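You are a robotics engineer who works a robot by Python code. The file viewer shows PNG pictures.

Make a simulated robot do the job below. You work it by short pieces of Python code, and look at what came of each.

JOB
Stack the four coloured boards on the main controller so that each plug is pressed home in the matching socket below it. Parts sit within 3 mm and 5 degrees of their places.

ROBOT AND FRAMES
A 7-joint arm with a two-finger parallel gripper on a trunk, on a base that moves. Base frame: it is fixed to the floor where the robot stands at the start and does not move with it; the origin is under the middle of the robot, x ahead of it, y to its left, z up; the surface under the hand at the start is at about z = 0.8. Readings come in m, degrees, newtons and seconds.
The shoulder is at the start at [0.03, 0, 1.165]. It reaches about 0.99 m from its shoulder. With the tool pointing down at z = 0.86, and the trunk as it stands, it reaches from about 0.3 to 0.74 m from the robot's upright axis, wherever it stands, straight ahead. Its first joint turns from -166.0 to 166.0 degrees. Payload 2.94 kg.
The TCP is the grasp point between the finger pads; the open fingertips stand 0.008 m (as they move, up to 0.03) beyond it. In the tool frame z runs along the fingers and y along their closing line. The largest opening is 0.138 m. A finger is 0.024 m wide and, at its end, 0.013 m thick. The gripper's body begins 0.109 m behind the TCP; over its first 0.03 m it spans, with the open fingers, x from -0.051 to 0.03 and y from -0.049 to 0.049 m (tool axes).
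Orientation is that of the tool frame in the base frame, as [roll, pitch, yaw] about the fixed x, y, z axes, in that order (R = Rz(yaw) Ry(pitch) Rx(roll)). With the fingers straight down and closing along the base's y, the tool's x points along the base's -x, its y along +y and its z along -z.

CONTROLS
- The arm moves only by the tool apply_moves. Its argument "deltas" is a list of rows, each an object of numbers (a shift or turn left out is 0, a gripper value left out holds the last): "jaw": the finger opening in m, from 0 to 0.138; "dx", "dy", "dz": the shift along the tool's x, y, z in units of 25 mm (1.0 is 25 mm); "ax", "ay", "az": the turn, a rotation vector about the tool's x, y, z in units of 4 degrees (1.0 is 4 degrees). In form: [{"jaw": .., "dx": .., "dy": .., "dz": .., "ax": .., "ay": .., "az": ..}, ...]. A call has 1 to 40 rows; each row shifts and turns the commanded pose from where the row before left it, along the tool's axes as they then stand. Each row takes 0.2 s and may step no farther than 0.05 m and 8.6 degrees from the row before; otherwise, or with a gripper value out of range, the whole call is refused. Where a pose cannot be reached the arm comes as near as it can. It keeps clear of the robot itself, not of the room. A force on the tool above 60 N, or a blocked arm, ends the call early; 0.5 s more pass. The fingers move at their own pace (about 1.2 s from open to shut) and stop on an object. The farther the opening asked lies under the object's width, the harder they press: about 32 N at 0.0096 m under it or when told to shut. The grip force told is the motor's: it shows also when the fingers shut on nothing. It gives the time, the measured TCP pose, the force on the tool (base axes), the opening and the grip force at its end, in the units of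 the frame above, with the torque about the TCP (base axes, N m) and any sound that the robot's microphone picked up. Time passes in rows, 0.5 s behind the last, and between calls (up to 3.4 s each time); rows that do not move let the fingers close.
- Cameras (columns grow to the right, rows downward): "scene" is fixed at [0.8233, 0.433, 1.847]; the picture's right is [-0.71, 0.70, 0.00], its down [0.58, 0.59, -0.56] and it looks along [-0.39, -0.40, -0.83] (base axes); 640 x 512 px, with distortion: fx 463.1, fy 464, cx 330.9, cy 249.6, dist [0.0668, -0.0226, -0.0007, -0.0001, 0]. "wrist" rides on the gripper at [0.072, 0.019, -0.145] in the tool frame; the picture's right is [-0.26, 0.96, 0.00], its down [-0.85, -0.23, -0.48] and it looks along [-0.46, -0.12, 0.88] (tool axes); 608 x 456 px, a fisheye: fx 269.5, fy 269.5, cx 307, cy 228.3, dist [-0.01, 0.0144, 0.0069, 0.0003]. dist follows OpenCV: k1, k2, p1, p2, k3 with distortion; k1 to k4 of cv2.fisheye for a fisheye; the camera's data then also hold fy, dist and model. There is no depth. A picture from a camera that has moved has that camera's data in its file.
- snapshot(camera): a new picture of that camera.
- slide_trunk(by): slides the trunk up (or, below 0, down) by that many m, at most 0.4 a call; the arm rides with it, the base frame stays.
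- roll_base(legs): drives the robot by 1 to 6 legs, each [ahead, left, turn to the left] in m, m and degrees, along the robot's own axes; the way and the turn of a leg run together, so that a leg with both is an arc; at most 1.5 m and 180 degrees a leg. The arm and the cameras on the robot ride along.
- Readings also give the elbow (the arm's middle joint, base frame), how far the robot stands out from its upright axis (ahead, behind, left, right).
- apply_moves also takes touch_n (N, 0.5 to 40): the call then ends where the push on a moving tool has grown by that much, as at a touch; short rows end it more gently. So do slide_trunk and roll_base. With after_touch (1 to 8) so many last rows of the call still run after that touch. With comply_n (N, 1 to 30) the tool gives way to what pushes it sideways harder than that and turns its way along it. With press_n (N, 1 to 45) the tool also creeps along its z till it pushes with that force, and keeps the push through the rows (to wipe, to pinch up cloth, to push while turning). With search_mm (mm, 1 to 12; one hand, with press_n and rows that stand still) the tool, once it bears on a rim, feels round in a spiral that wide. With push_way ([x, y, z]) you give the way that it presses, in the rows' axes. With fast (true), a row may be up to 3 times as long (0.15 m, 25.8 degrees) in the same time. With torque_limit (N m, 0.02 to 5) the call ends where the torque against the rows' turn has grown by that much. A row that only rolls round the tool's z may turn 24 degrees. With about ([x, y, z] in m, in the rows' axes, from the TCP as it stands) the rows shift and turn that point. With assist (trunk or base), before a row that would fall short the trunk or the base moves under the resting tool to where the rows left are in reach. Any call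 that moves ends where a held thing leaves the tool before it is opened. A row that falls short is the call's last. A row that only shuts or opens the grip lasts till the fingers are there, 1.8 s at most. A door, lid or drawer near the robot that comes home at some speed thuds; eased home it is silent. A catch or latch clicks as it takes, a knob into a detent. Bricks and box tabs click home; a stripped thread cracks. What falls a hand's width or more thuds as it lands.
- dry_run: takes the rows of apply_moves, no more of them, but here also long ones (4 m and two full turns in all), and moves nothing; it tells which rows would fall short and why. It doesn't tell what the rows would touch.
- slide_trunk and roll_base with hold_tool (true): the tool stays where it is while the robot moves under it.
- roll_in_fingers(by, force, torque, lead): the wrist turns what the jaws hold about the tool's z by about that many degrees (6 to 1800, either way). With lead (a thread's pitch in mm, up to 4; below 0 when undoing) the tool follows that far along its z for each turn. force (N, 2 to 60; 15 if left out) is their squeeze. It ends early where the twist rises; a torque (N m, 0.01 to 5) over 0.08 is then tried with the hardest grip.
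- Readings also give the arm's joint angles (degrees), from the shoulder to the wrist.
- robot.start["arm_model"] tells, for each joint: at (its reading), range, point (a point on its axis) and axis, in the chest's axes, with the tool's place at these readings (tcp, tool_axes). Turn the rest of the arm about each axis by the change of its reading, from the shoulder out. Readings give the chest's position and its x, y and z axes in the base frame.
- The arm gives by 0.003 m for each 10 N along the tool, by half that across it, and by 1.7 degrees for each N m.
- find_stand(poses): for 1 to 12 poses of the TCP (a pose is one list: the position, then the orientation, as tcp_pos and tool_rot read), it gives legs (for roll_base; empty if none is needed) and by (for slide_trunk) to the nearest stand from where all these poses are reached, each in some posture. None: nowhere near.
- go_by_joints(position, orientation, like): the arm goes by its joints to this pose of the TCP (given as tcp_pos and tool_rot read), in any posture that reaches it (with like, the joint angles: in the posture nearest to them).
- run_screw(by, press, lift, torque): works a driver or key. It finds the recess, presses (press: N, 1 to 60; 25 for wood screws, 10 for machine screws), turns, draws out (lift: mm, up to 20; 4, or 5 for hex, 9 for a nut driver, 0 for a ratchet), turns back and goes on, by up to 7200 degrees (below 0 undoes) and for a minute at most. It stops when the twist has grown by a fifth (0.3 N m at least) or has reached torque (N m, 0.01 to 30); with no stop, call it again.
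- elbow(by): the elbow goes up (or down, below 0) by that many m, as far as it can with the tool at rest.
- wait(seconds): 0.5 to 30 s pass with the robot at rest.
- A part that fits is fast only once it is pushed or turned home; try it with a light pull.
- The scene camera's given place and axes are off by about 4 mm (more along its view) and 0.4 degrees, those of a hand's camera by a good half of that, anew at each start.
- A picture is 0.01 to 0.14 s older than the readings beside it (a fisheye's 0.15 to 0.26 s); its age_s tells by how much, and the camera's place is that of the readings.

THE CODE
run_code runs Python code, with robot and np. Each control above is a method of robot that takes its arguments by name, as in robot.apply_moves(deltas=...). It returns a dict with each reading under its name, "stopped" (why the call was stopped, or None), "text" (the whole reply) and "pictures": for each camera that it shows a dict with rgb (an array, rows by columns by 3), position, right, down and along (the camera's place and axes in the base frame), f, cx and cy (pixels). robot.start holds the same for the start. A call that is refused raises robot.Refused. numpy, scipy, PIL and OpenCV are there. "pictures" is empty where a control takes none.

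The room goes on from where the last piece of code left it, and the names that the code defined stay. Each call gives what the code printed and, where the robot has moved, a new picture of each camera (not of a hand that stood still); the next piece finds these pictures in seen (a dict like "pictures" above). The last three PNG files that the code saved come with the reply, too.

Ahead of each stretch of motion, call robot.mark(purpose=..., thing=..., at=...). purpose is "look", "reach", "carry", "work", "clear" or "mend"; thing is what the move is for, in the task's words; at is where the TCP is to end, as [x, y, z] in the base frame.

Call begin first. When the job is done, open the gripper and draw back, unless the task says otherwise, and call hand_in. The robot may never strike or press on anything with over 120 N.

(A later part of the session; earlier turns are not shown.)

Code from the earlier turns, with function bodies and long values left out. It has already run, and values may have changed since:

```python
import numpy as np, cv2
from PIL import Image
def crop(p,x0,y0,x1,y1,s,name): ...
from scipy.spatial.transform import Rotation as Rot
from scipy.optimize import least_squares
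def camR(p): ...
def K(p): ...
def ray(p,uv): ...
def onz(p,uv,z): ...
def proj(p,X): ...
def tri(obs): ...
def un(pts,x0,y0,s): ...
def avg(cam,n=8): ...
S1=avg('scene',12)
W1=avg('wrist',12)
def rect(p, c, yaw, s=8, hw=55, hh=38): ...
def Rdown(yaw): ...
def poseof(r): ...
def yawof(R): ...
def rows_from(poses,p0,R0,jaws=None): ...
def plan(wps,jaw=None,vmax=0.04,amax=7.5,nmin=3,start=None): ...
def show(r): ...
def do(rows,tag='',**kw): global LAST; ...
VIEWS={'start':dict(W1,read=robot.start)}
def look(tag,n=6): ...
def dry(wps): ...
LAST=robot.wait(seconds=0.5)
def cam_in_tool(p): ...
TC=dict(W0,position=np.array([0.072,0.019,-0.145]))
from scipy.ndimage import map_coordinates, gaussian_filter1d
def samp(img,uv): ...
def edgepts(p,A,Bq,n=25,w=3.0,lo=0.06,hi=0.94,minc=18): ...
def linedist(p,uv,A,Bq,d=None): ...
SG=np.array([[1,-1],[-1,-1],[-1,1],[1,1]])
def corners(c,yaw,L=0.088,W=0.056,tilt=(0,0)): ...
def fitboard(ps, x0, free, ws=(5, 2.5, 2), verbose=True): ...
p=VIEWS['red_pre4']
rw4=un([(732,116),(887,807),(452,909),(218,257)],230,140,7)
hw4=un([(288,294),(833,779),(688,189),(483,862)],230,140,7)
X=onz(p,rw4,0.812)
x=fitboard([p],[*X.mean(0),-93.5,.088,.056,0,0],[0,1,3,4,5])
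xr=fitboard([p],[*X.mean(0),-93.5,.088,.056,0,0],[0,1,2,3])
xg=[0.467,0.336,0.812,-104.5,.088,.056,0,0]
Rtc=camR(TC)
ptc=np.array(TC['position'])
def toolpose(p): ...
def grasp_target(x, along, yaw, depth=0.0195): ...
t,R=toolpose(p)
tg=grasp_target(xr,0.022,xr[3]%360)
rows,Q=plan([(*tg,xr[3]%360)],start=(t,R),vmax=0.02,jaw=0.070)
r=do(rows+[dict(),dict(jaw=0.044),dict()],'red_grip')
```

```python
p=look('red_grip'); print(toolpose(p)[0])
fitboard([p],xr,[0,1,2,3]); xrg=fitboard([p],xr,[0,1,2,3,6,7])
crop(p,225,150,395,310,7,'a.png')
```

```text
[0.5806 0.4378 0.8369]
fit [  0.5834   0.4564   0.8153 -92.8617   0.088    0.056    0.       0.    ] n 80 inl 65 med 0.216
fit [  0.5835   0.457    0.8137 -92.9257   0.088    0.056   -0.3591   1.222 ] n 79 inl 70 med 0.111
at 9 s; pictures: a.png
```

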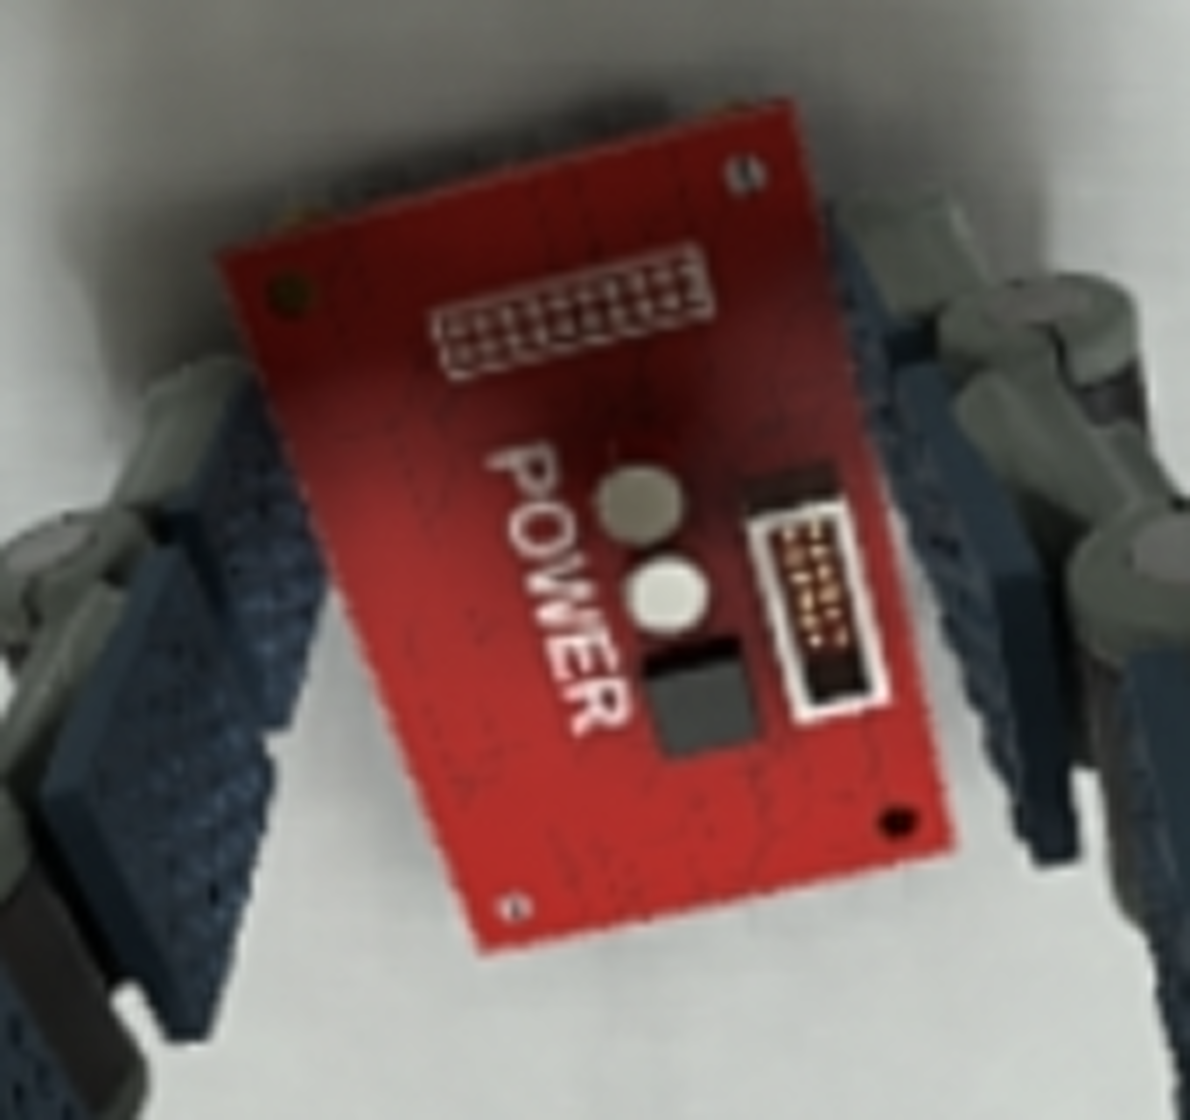

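```python
def intool(p): return dict(TC,rgb=p['rgb'],rgbf=p['rgbf'])
def onx(p,uv,x):
    d=ray(p,uv); o=np.array(p['position']); return o+d*((x-o[0])/d[:,0])[:,None]
print(onx(TC,un([(235,357),(170,515),(945,200),(890,340)],225,150,7),0.0132)*1000)
print(onx(TC,un([(510,155),(400,378)],195,190,10),0.0132)*1000, onx(TC,un([(340,150),(290,345)],340,160,10),0.0132)*1000)
def inhand(p,x0=(-0.02,-0.0013,0.022,0,.088,.056,0,0)): return fitboard([intool(p)],x0,[0,1,2,3,6,7],ws=(6,4,2.5,2))
h=inhand(p)
xm=[0.637,0.219,0.812,-105,.088,.056,0,0]
def draw(p,polys,box,s,name,pts=()):
    x0,y0,x1,y1=box; im=cv2.resize(np.ascontiguousarray(p['rgb'][y0:y1,x0:x1]),None,fx=s,fy=s,interpolation=cv2.INTER_CUBIC)
    f=lambda X:(proj(p,X)-[x0,y0]+.5)*s-.5
    for c in polys:
        for i in range(len(c) if len(c)>2 else 1):
            q=f(np.linspace(c[i],c[(i+1)%len(c)],20)); cv2.polylines(im,[np.round(q*16).astype(np.int32)],False,(255,255,0),1,cv2.LINE_AA,4)
    for X in pts:
        q=f(X)[0]; cv2.drawMarker(im,(int(round(q[0])),int(round(q[1]))),(0,255,255),cv2.MARKER_CROSS,12,1)
    Image.fromarray(im).save(name)
draw(intool(p),[corners(h[:3],h[3],tilt=h[6:])],(225,150,395,310),7,'a.png')
v=VIEWS['red_pre3']; crop(v,0,0,150,160,7,'b.png')
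```

```text
[[ 13.2    -32.1132  24.8841]
 [ 13.2    -31.935   -9.1128]
 [ 13.2     37.7117  18.6312]
 [ 13.2     28.0444  -9.8242]]
[[ 13.2    -41.189   22.8542]
 [ 13.2    -41.0246  -9.8073]] [[13.2    47.286  19.315 ]
 [13.2    37.63   -9.6737]]
fit [-0.0193 -0.0019  0.0231 -0.2952  0.088   0.056  -0.3023 -1.3387] n 79 inl 70 med 0.106
at 9 s; pictures: a.png, b.png
```

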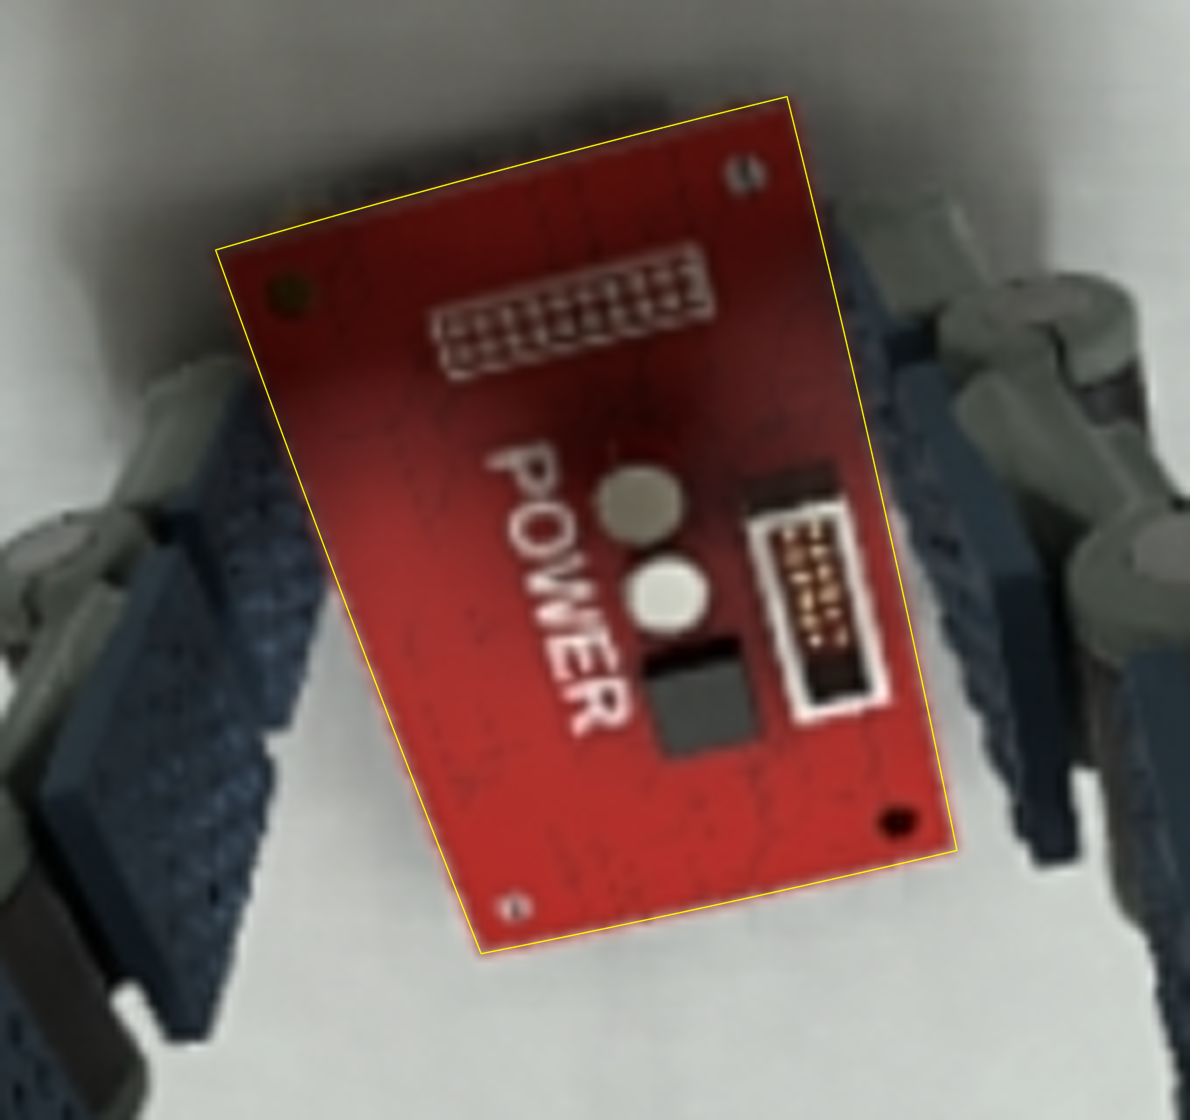

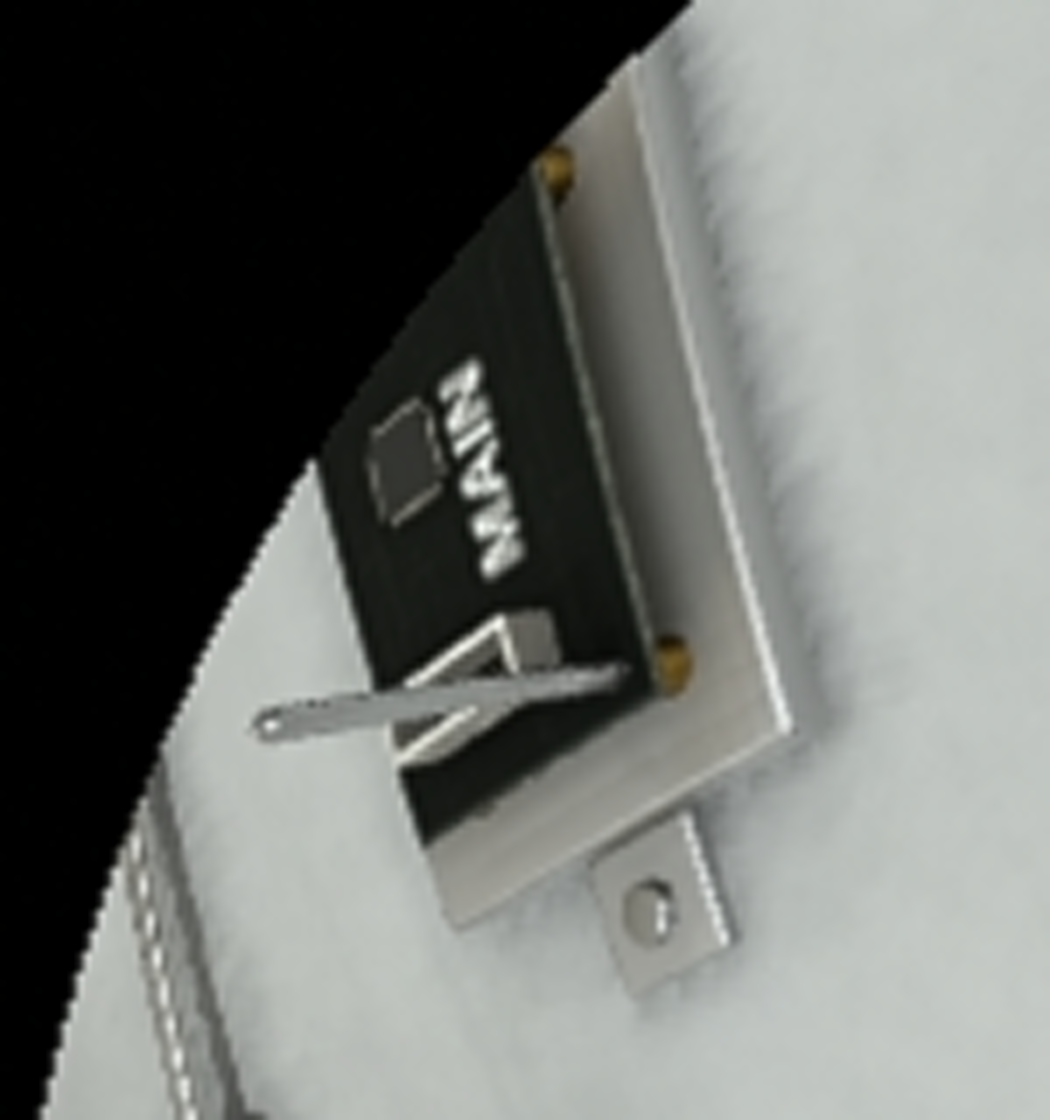

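```python
robot.mark(purpose='mend',thing='red board',at=[0.581,0.438,0.8315])
r=do([dict(jaw=0.063),dict(dz=0.11),dict(dz=0.11),dict(),dict(jaw=0.044),dict()],'red_grip2')
p=look('red_grip2'); print(toolpose(p)[0]); h=inhand(p,(-0.02,-0.0018,0.018,0,.088,.056,0,0))
fitboard([p],xr,[0,1,2,3,6,7])
crop(p,225,150,395,310,7,'a.png')
```

```text
clock: 10.4
tcp_pos: [0.5817, 0.4372, 0.8303]
tool_rot: [180.0, -0.2, -93.4]
contact_force: [-0.3, -0.2, 1.2]
mean force: [0.17, -0.16, 0.39]
moment: [-0.01, -0.03, -0.01]
finger_gap: 0.0553
grip_force: 31.5
joint angles: [-35.7, 83.0, 13.0, 25.2, -13.8, 72.6, -45.1]
elbow: [0.32, 0.218, 1.176]
joints allow a turn about the tool's z of: [220.0, -130.0]
trunk travel left (down, up): [-0.385, 0.069]
robot x, y, heading: [-0.0003, 0.0009, 0.3]
stands out: [0.631, 0.283, 0.49, 0.283]
chest position: [-0.0001, 0.0006, 1.1641]
chest axes: [[1.0, 0.0, 0.0], [0.0, 1.0, 0.0001], [0.0, -0.0001, 1.0]]
[0.5815 0.4384 0.8297]
fit [-0.0194 -0.0019  0.0158 -0.0181  0.088   0.056  -0.2337 -1.1449] n 75 inl 62 med 0.174
fit [  0.5823   0.4548   0.8203 -94.0306   0.088    0.056    0.6587  -2.9327] n 68 inl 56 med 0.166
at 10 s; pictures: scene, wrist, a.png
```

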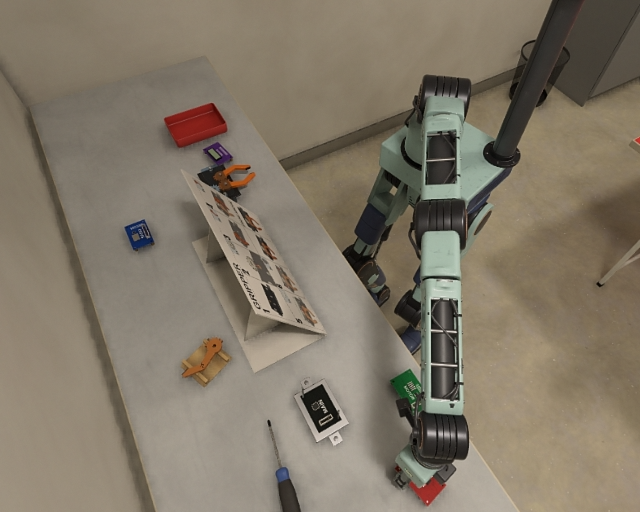

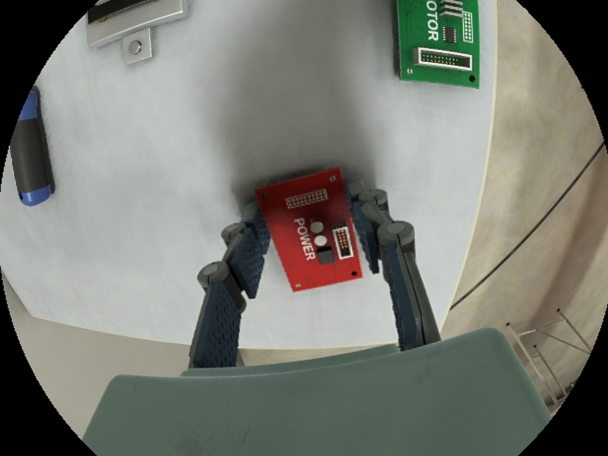

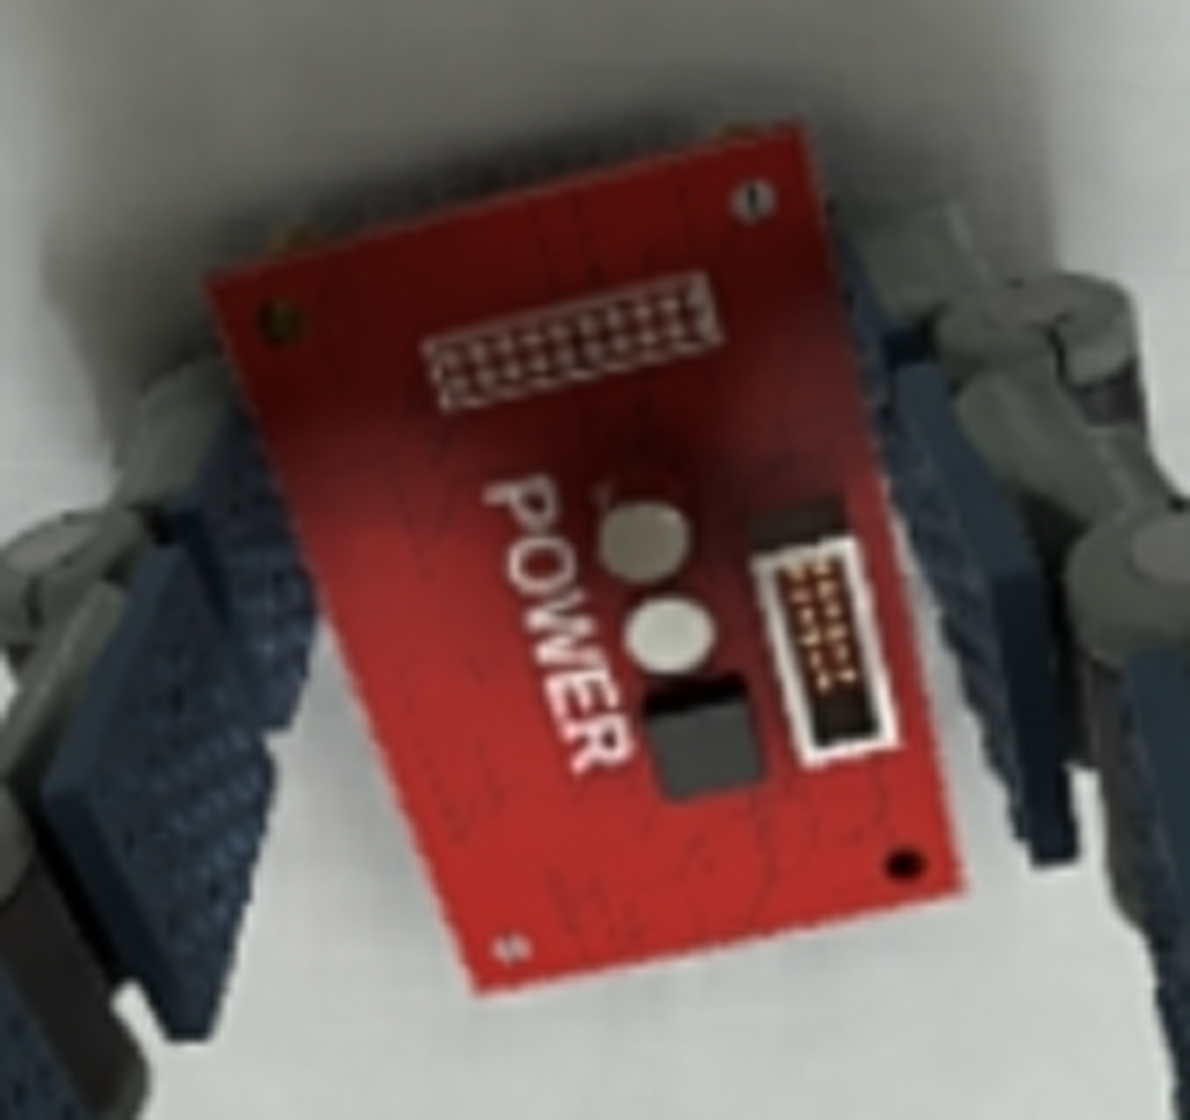

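```python
v=VIEWS['red_pre3']
xs=fitboard([S1],[0.6413,0.216,0.812,-105,.088,.056,0,0],[0,1,3,4,5])
xp=fitboard([S1],[0.6413,0.216,0.805,-105,.108,.076,0,0],[0,1,3,4,5],ws=(3,2.5,2))
fitboard([S1],[0.474,0.3317,0.812,-104.5,.088,.056,0,0],[0,1,3,4,5])
def rodh(v,base,tip,z=0.812):
    b=onz(v,[base],z)[0]; hs=np.linspace(0.02,0.1,801); e=np.linalg.norm(proj(v,b+np.c_[0*hs,0*hs,hs])-tip,axis=1); return b,hs[e.argmin()],e.min()
print('near',rodh(v,*un([(618,674),(248,727)],0,0,7)))
print('far',rodh(W1,*un([(209,772),(260,871)],360,100,6)))
print(onz(v,un([(655,692),(425,846)],0,0,7),0.812), onz(v,un([(790,731),(457,931)],0,0,7),0.805))
crop(VIEWS['red_mid'],165,185,245,275,12,'a.png'); crop(VIEWS['red_pre4'],95,0,215,85,10,'b.png')
```

```text
fit [   0.6416    0.2158    0.812  -105.2993    0.088     0.0557    0.        0.    ] n 100 inl 100 med 0.028
fit [   0.6425    0.2172    0.805  -105.3008    0.1093    0.0768    0.        0.    ] n 100 inl 94 med 0.073
fit [   0.4759    0.3312    0.812  -104.6528    0.0874    0.0604    0.        0.    ] n 98 inl 90 med 0.042
near (array([0.633 , 0.2573, 0.812 ]), np.float64(0.065), np.float64(0.5531049315559087))
far (array([0.6494, 0.1802, 0.812 ]), np.float64(0.0677), np.float64(0.7726449944231458))
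[[0.6287 0.264  0.812 ]
 [0.6834 0.2494 0.812 ]] [[0.6168 0.2814 0.805 ]
 [0.6937 0.2602 0.805 ]]
at 10 s; pictures: a.png, b.png
```

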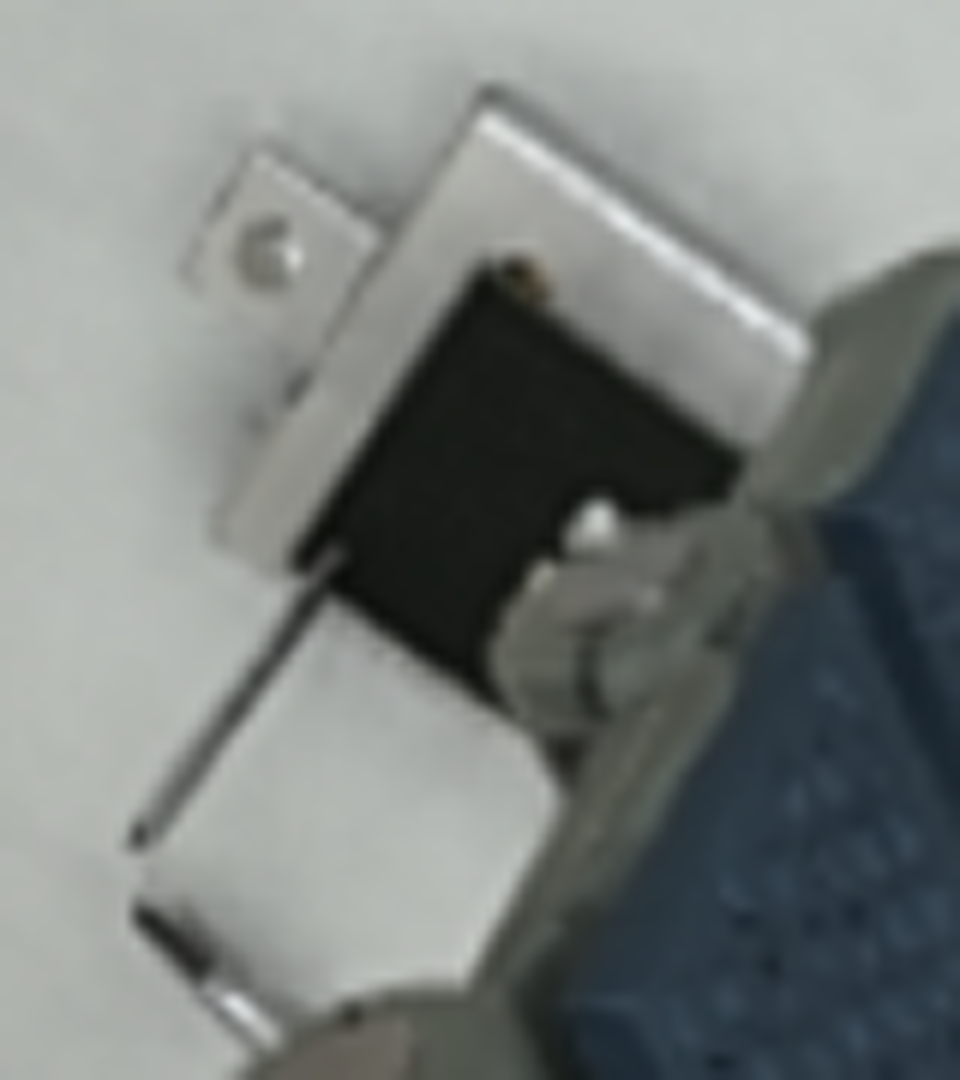

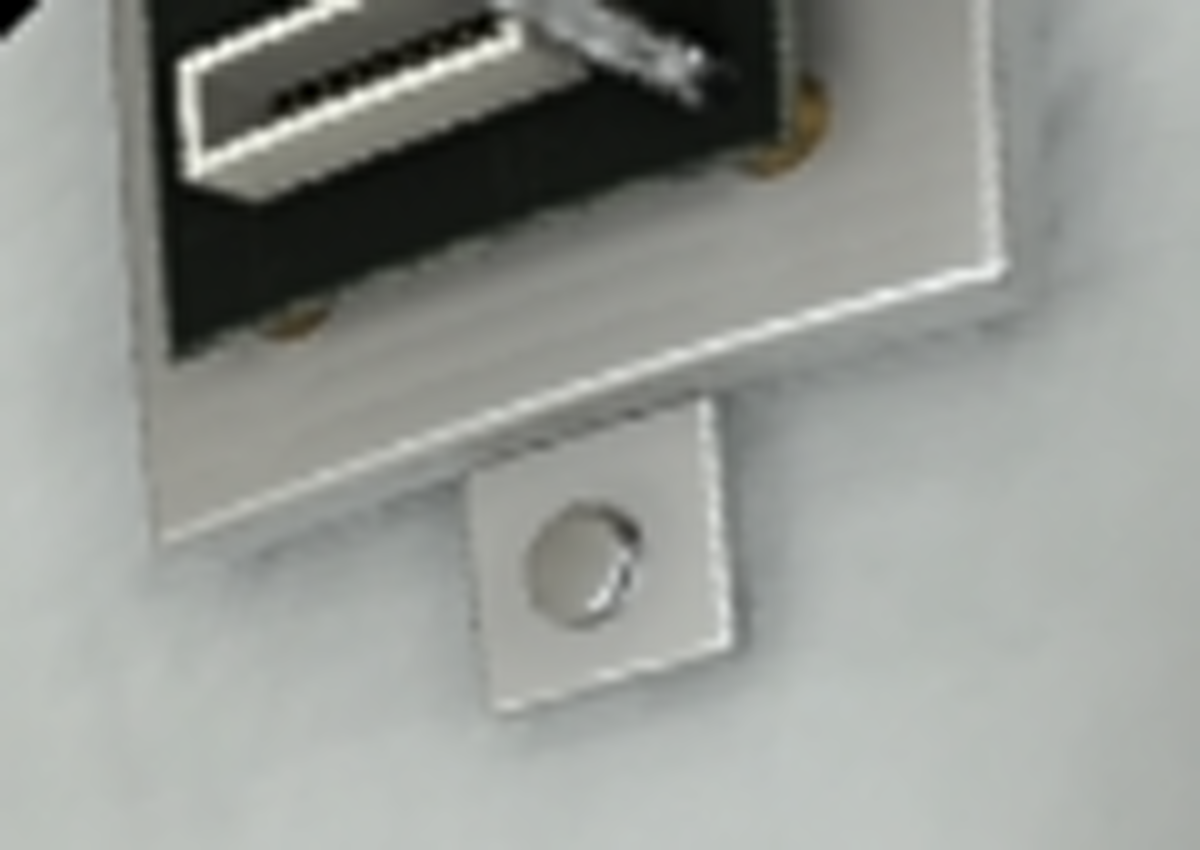

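```python
robot.mark(purpose='carry',thing='red board',at=[0.646,0.235,0.843])
t,R=toolpose(p); t=(t+np.array(LAST['tcp_pos']))/2
rows,Q=plan([(0.578,0.428,0.875,255),(0.60,0.335,0.935,170),(0.646,0.235,0.932,74.7)],start=(t,R),amax=8.2)
print(len(rows),robot.dry_run(deltas=rows)['text'])
r=do(rows+[dict()],'red_over')
p=look('red_over'); print(toolpose(p)[0]); h=inhand(p,h)
crop(p,225,110,395,310,6,'a.png')
```

```text
26 every row is in reach
clock: 16.1
tcp_pos: [0.6452, 0.2354, 0.931]
tool_rot: [179.9, 0.0, 74.5]
contact_force: [1.0, -0.6, -0.8]
moment: [0.01, -0.03, 0.0]
finger_gap: 0.0553
grip_force: 31.4
joint angles: [-30.4, 60.8, -21.0, 55.5, 19.9, 66.6, 117.2]
elbow: [0.3216, 0.1561, 1.313]
joints allow a turn about the tool's z of: [60.0, -320.0]
trunk travel left (down, up): [-0.385, 0.069]
robot x, y, heading: [-0.0003, 0.0009, 0.3]
stands out: [0.706, 0.283, 0.324, 0.283]
chest position: [-0.0001, 0.0007, 1.1641]
chest axes: [[1.0, 0.0, 0.0], [0.0, 1.0, 0.0], [0.0, 0.0, 1.0]]
[0.6463 0.2326 0.9315]
fit [-0.0191 -0.002   0.0152 -0.2279  0.088   0.056  -0.993  -1.6306] n 98 inl 77 med 0.155
at 16 s; pictures: scene, wrist, a.png
```

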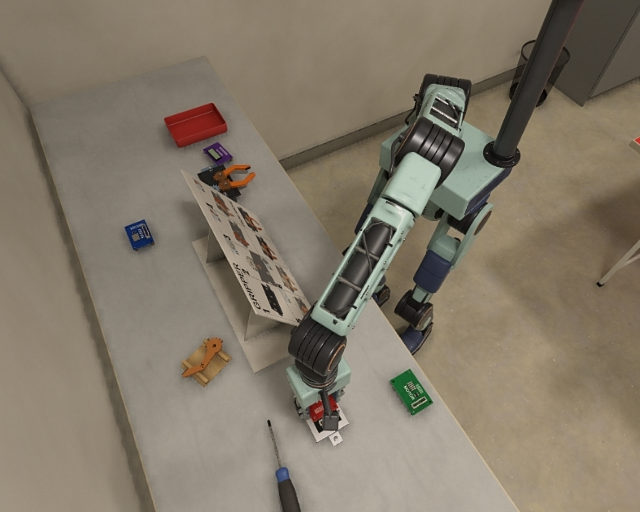

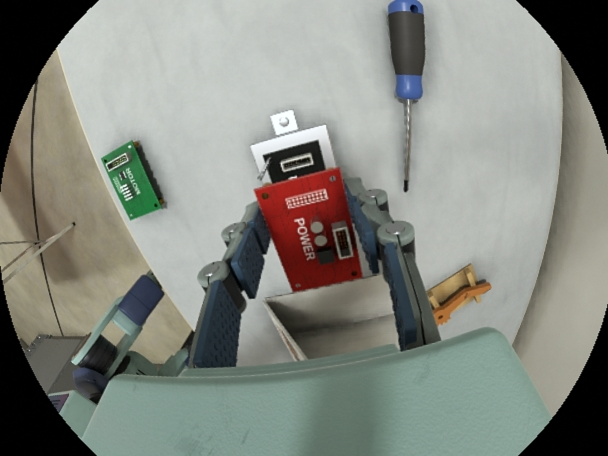

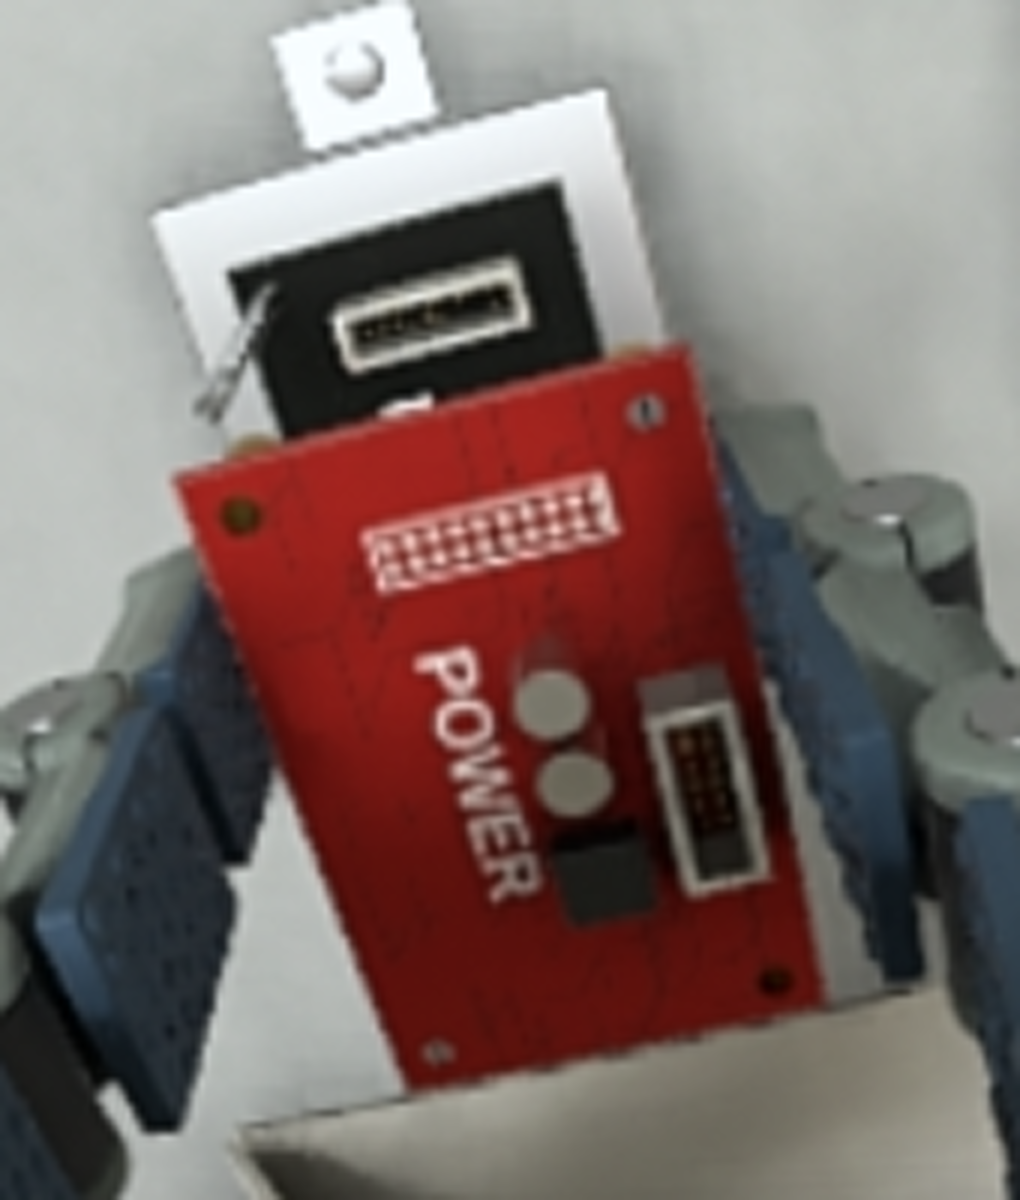

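```python
def blob(p,X,R=None,r=2.0):
    # centre of a round feature near X on the plane with axes R; returns pixel
    R=np.eye(3) if R is None else R
    g=np.arange(-4.4,4.41,0.2); a,b=np.meshgrid(g,g); X=np.array(X,float)
    for it in range(2):
        P=X+(a[...,None]*R[:,0]+b[...,None]*R[:,1])/1000
        I=samp(p['rgbf'],proj(p,P)); msk=(np.hypot(a,b)<3.7).ravel()
        def res(v):
            w=1/(1+np.exp((np.hypot(a-v[0],b-v[1]).ravel()-v[2])/0.25)); A=np.c_[w,1-w,(1-w)*a.ravel(),(1-w)*b.ravel()][msk]
            J=(I-I.mean(1,keepdims=True)*0.9)[msk]
            return (A@np.linalg.lstsq(A,J,rcond=None)[0]-J).ravel()
        o=least_squares(res,[0.01,0.01,r]); X=X+(o.x[0]*R[:,0]+o.x[1]*R[:,1])/1000
    return proj(p,X)[0],o.x[2],X
def Rb(x): return Rot.from_euler('xyz',[x[6],x[7],x[3]],degrees=True)
def holes(p,x,HL=0.0385,HW=0.0225):
    c=corners(x[:3],x[3],2*HL,2*HW,x[6:8]); out=[blob(p,q,Rb(x).as_matrix()) for q in c]
    print('holes in board',(Rb(x).inv().apply(np.array([o[2] for o in out])-x[:3])[:,:2]*1000).round(2).tolist(),'r',np.round([o[1] for o in out],2))
    return np.array([o[0] for o in out])
def pnp(p,uv,x0,free,HL=0.0385,HW=0.0225):
    x=np.array(x0,float)
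    def res(v):
        y=x.copy(); y[free]=v; return (proj(p,corners(y[:3],y[3],2*HL,2*HW,y[6:8]))-uv).ravel()
    o=least_squares(res,x[free]); x[free]=o.x; print('pnp',x,o.fun.round(2)); return x
for k,x0 in (('red_over',h),('red_grip2',h),('red_grip',h+[0,0,0.007,0,0,0,0,0])):
    q=intool(VIEWS[k]); hh=inhand(VIEWS[k],x0); uv=holes(q,hh); pnp(q,uv,hh,[0,1,2,3,6,7]); hh[6:]=0; pnp(q,uv,hh,[0,1,2,3])
q=VIEWS['red_pre4']; uv=holes(q,xr); pnp(q,uv,xr,[0,1,2,3,6,7])
q=VIEWS['red_pre3']; x=fitboard([q],xg,[0,1,2,3]); uv=holes(q,x); pnp(q,uv,x,[0,1,2,3,6,7])
q=intool(p); mc=un([(226,271),(560,180)],225,110,6)
for z in (0.115,0.118,0.121): X=onz(q,mc,z); print(z,X.mean(0),np.linalg.norm(X[0]-X[1]),np.degrees(np.arctan2(X[0,0]-X[1,0],X[1,1]-X[0,1])))
crop(p,245,140,295,205,18,'a.png')
```

```text
fit [-0.0192 -0.002   0.0152 -0.2213  0.088   0.056  -0.9835 -1.6558] n 97 inl 77 med 0.179
holes in board [[37.43, -22.12], [-38.01, -22.07], [-37.75, 21.94], [37.43, 22.71]] r [2.2  1.99 2.11 1.89]
pnp [-0.0207 -0.0021  0.0173  0.1804  0.088   0.056   0.0421 -0.6137] [ 0.06 -0.04 -0.21  0.03  0.22 -0.1  -0.07  0.1 ]
pnp [-0.0204 -0.002   0.0166  0.224   0.088   0.056   0.      0.    ] [-0.15  0.07 -0.27 -0.1   0.27 -0.19  0.14  0.17]
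fit [-0.0194 -0.0019  0.0157 -0.0262  0.088   0.056  -0.2737 -1.1266] n 75 inl 62 med 0.187
holes in board [[37.56, -22.4], [-38.4, -22.2], [-38.34, 22.06], [37.56, 22.44]] r [2.24 1.98 2.04 1.89]
pnp [-0.0207 -0.0021  0.0171  0.1159  0.088   0.056   0.0333 -0.5309] [ 0.06 -0.02 -0.17  0.02  0.18 -0.07 -0.06  0.06]
pnp [-0.0204 -0.002   0.0166  0.1542  0.088   0.056   0.      0.    ] [-0.13  0.08 -0.22 -0.1   0.22 -0.15  0.13  0.13]
fit [-0.0193 -0.0019  0.0231 -0.3067  0.088   0.056  -0.2775 -1.3285] n 79 inl 70 med 0.105
holes in board [[37.71, -22.41], [-38.43, -22.26], [-38.26, 22.09], [37.52, 22.49]] r [2.24 1.99 2.1  1.88]
pnp [-0.0205 -0.002   0.0244 -0.1053  0.088   0.056   0.0936 -0.5737] [ 0.08  0.09 -0.18 -0.04  0.14  0.   -0.05 -0.05]
pnp [-0.0202 -0.002   0.0238 -0.0703  0.088   0.056   0.      0.    ] [-0.11  0.18 -0.22 -0.17  0.19 -0.06  0.13  0.02]
holes in board [[38.51, -22.09], [-37.99, -22.27], [-38.48, 22.38], [38.58, 22.27]] r [1.98 2.05 2.04 2.16]
pnp [  0.583    0.4592   0.8117 -93.6567   0.088    0.056    0.4438   1.0085] [-0.01 -0.15  0.01  0.08 -0.07 -0.08  0.06  0.15]
fit [   0.4657    0.3359    0.8143 -105.0807    0.088     0.056     0.        0.    ] n 88 inl 87 med 0.282
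holes in board [[38.44, -22.25], [-38.32, -22.35], [-38.37, 22.19], [38.22, 22.19]] r [1.97 2.06 1.96 2.2 ]
pnp [   0.4657    0.3357    0.8128 -105.085     0.088     0.056    -1.2006   -0.4688] [ 0.15 -0.04 -0.   -0.01 -0.03 -0.08 -0.12  0.14]
0.115 [ 0.0275 -0.0109  0.115 ] 0.056548110516468214 0.22975690157787196
0.118 [ 0.027  -0.0113  0.118 ] 0.05720058871473516 0.22975690157788542
0.121 [ 0.0264 -0.0116  0.121 ] 0.05785306691300209 0.22975690157787798
at 16 s; pictures: a.png
```

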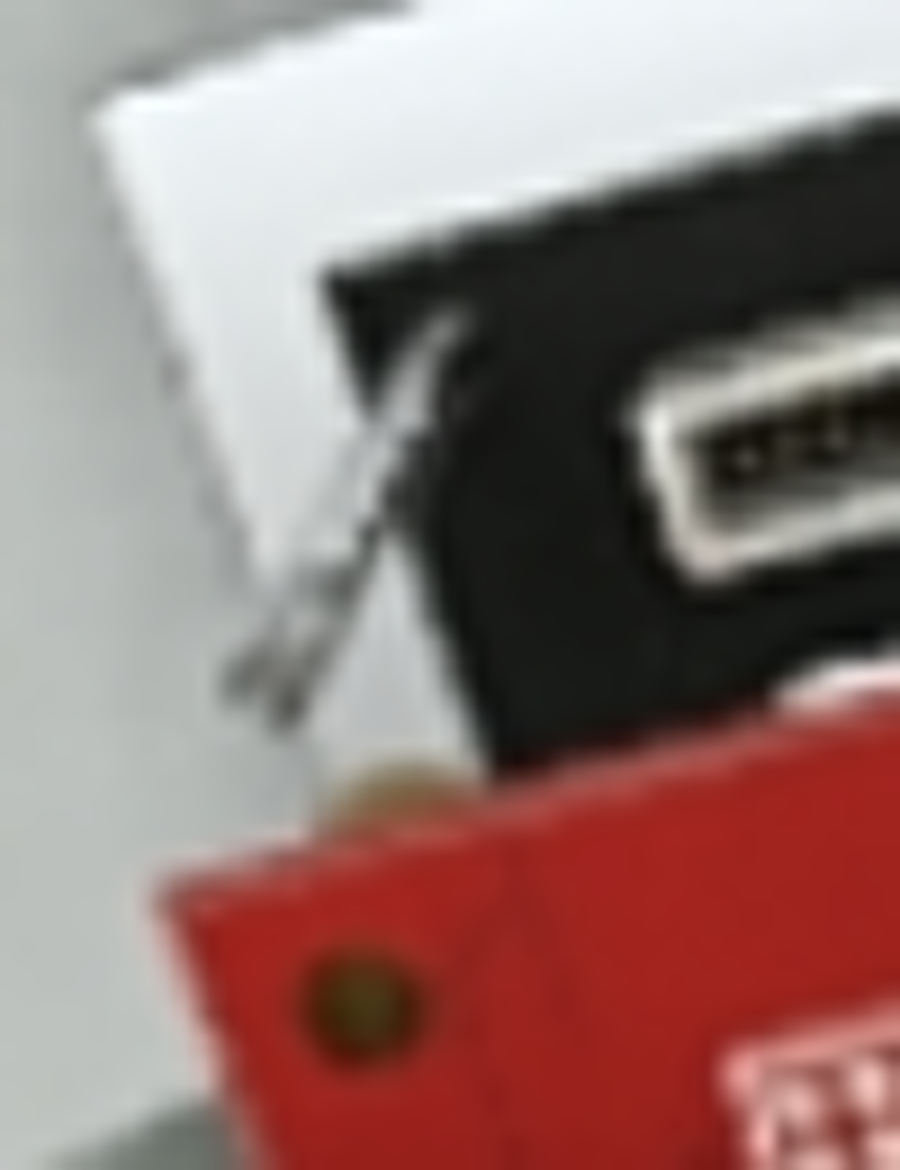

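```python
HL,HW=0.038,0.022
def held(p,x0):
    q=intool(p); uv=holes(q,x0,HL,HW); pnp(q,uv,x0,[0,1,2,3,6,7],HL,HW); y=np.array(x0); y[6:]=0
    return pnp(q,uv,y,[0,1,2,3],HL,HW)
H=held(p,h)
def nearfit(q,x0,free=(0,1,2,3),frac=0.28,th=0.0016,ws=(4,2.5,2),skip=0.16):
    # near end (tool +x) of the board below, in the tool frame
    x=np.array(x0,float); free=list(free)
    def segs(x):
        c=corners(x[:3],x[3],x[4],x[5],x[6:8]); dz=np.array([0,0,th])
        return [(c[3]+dz,c[0]+dz,0.03,0.97),(c[0],c[1],0.02,frac),(c[3],c[2],0.02,frac)]
    for w in ws:
        E=[edgepts(q,a,b,n=40,w=w,lo=lo,hi=hi) for a,b,lo,hi in segs(x)]
        def res(v):
            y=x.copy(); y[free]=v; return np.concatenate([linedist(q,e,s[0],s[1]) for e,s in zip(E,segs(y)) if len(e)])
        o=least_squares(res,x[free],loss='cauchy',f_scale=0.3 if w<3 else 1,x_scale=np.array([1e-3,1e-3,1e-3,1,1e-3,1e-3,1,1])[free]); x[free]=o.x
    print('near',x,[len(e) for e in E],'inl',(np.abs(o.fun)<0.5).sum(),'med',np.median(np.abs(o.fun)).round(3)); return x
q=intool(p)
M=nearfit(q,[-0.017,-0.011,0.116,0.2,.088,.056,0,0])
M2=nearfit(q,[-0.017,-0.011,0.1165,0.2,.088,.056,0,0],free=(0,1,3,5))
print('rod from edges',corners(M[:3],M[3],2*HL,2*HW)[0],corners(M2[:3],M2[3],2*HL,2*HW)[0])
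tip=un([(266,688)],245,140,18)
for z in (0.047,0.05,0.053): print(onz(q,tip,z))
print('hole',corners(H[:3],H[3],2*HL,2*HW)[0])
print('tri tip',tri([(p,tip[0]),(VIEWS['red_pre3'],un([(262,725)],0,0,7)[0])]))
print('tri corner',tri([(p,mc[0]),(VIEWS['red_pre3'],un([(655,692)],0,0,7)[0])]))
c=corners(M2[:3],M2[3],2*HL,2*HW)[0]
draw(q,[corners(M2[:3],M2[3]),[c,c-[0,0,0.066]]],(245,130,345,205),12,'a.png')
```

```text
holes in board [[37.43, -22.1], [-38.01, -22.07], [-37.75, 21.92], [37.43, 22.71]] r [2.2  1.99 2.11 1.89]
pnp [-0.019  -0.0017  0.014   0.2696  0.088   0.056   0.2134  0.0866] [ 0.01 -0.07 -0.08  0.05  0.1  -0.07 -0.03  0.09]
pnp [-0.019  -0.0017  0.0141  0.2391  0.088   0.056   0.      0.    ] [ 0.03 -0.11 -0.05  0.    0.12  0.   -0.09  0.11]
near [-0.0163 -0.011   0.1128  0.1261  0.088   0.056   0.      0.    ] [40, 40, 40] inl 117 med 0.1
near [-0.0169 -0.0114  0.1165  0.1155  0.088   0.0568  0.      0.    ] [40, 40, 40] inl 116 med 0.1
rod from edges [ 0.0217 -0.0329  0.1128] [ 0.0211 -0.0333  0.1165]
[[ 0.0229 -0.0318  0.047 ]]
[[ 0.0222 -0.0325  0.05  ]]
[[ 0.0214 -0.0333  0.053 ]]
hole [ 0.0191 -0.0235  0.0141]
tri tip (array([0.6222, 0.2636, 0.8844]), [array([-0.1, -0.7]), array([-0.3, -0.6])])
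tri corner (array([0.6184, 0.2706, 0.8251]), [array([-0. , -0.2]), array([-0.1, -0.2])])
at 16 s; pictures: a.png
```

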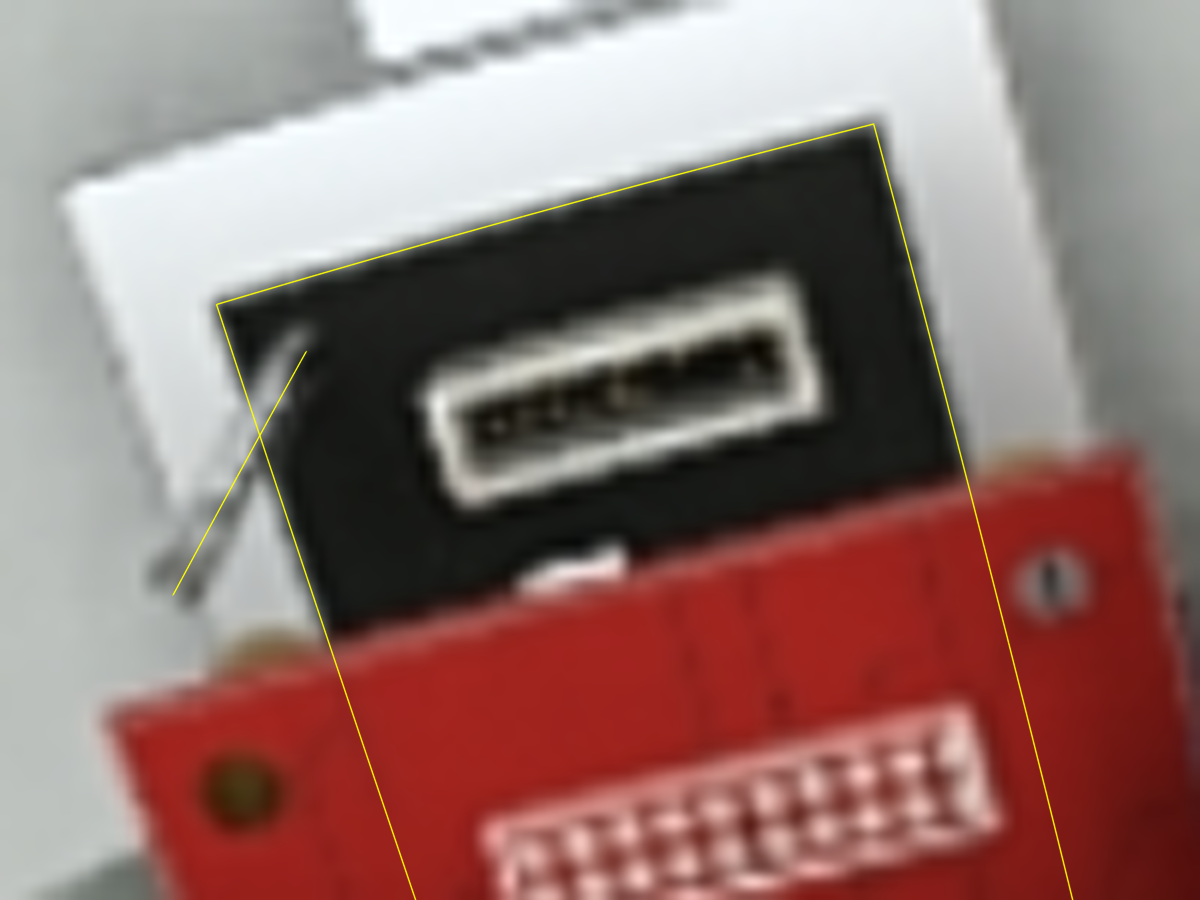

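```python
def rel(dx=0,dy=0,dz=0,az=0,ax=0,ay=0,n=3):
    w=np.minimum(1,np.minimum(np.arange(1,n+1),np.arange(n,0,-1))/2.); w=w/w.sum()
    return [dict(dx=float(dx*k/25),dy=float(dy*k/25),dz=float(dz*k/25),ax=float(ax*k/4),ay=float(ay*k/4),az=float(az*k/4)) for k in w]
r=do(rel(2.7,-9.3,17,n=4)+[{},{}],'red_over2')
p=look('red_over2'); q=intool(p); print(toolpose(p)[0])
H=held(p,H); M=nearfit(q,M+[-0.0027,0.0093,-0.017,0,0,0,0,0]); print('off',(M-H)[:3]*1000,(M-H)[3])
c=corners(H[:3],H[3],2*HL,2*HW)[0]
draw(q,[corners(M[:3],M[3]),[c,c+[0,0,M[2]-H[2]]]],(245,130,345,205),12,'a.png')
```

```text
clock: 17.5
tcp_pos: [0.6384, 0.2401, 0.9132]
tool_rot: [179.9, 0.0, 74.7]
contact_force: [-0.3, 0.0, -0.4]
mean force: [0.49, 0.15, -0.2]
moment: [-0.03, 0.01, 0.0]
finger_gap: 0.0553
grip_force: 31.5
joint angles: [-31.4, 61.0, -20.7, 58.3, 20.1, 63.7, 117.1]
elbow: [0.3184, 0.1625, 1.3115]
joints allow a turn about the tool's z of: [60.0, -320.0]
trunk travel left (down, up): [-0.385, 0.069]
robot x, y, heading: [-0.0003, 0.0009, 0.3]
stands out: [0.697, 0.283, 0.329, 0.283]
chest position: [0.0, 0.0007, 1.1641]
chest axes: [[1.0, 0.0, -0.0001], [0.0, 1.0, 0.0], [0.0001, 0.0, 1.0]]
[0.6391 0.2402 0.9131]
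holes in board [[37.98, -21.99], [-38.1, -21.92], [-38.0, 21.97], [38.08, 22.04]] r [2.2  1.99 2.09 1.89]
pnp [-0.019  -0.0017  0.0141  0.2213  0.088   0.056   0.188  -0.1098] [ 0.02 -0.03 -0.08  0.02  0.09 -0.04 -0.03  0.05]
pnp [-0.019  -0.0017  0.014   0.2092  0.088   0.056   0.      0.    ] [-0.03 -0.03 -0.07 -0.05  0.12 -0.01 -0.01  0.09]
near [-0.0191 -0.0016  0.0948  0.1209  0.088   0.056   0.      0.    ] [40, 28, 38] inl 104 med 0.097
off [-0.1587  0.0139 80.8184] -0.08834364972414283
at 18 s; pictures: scene, wrist, a.png
```

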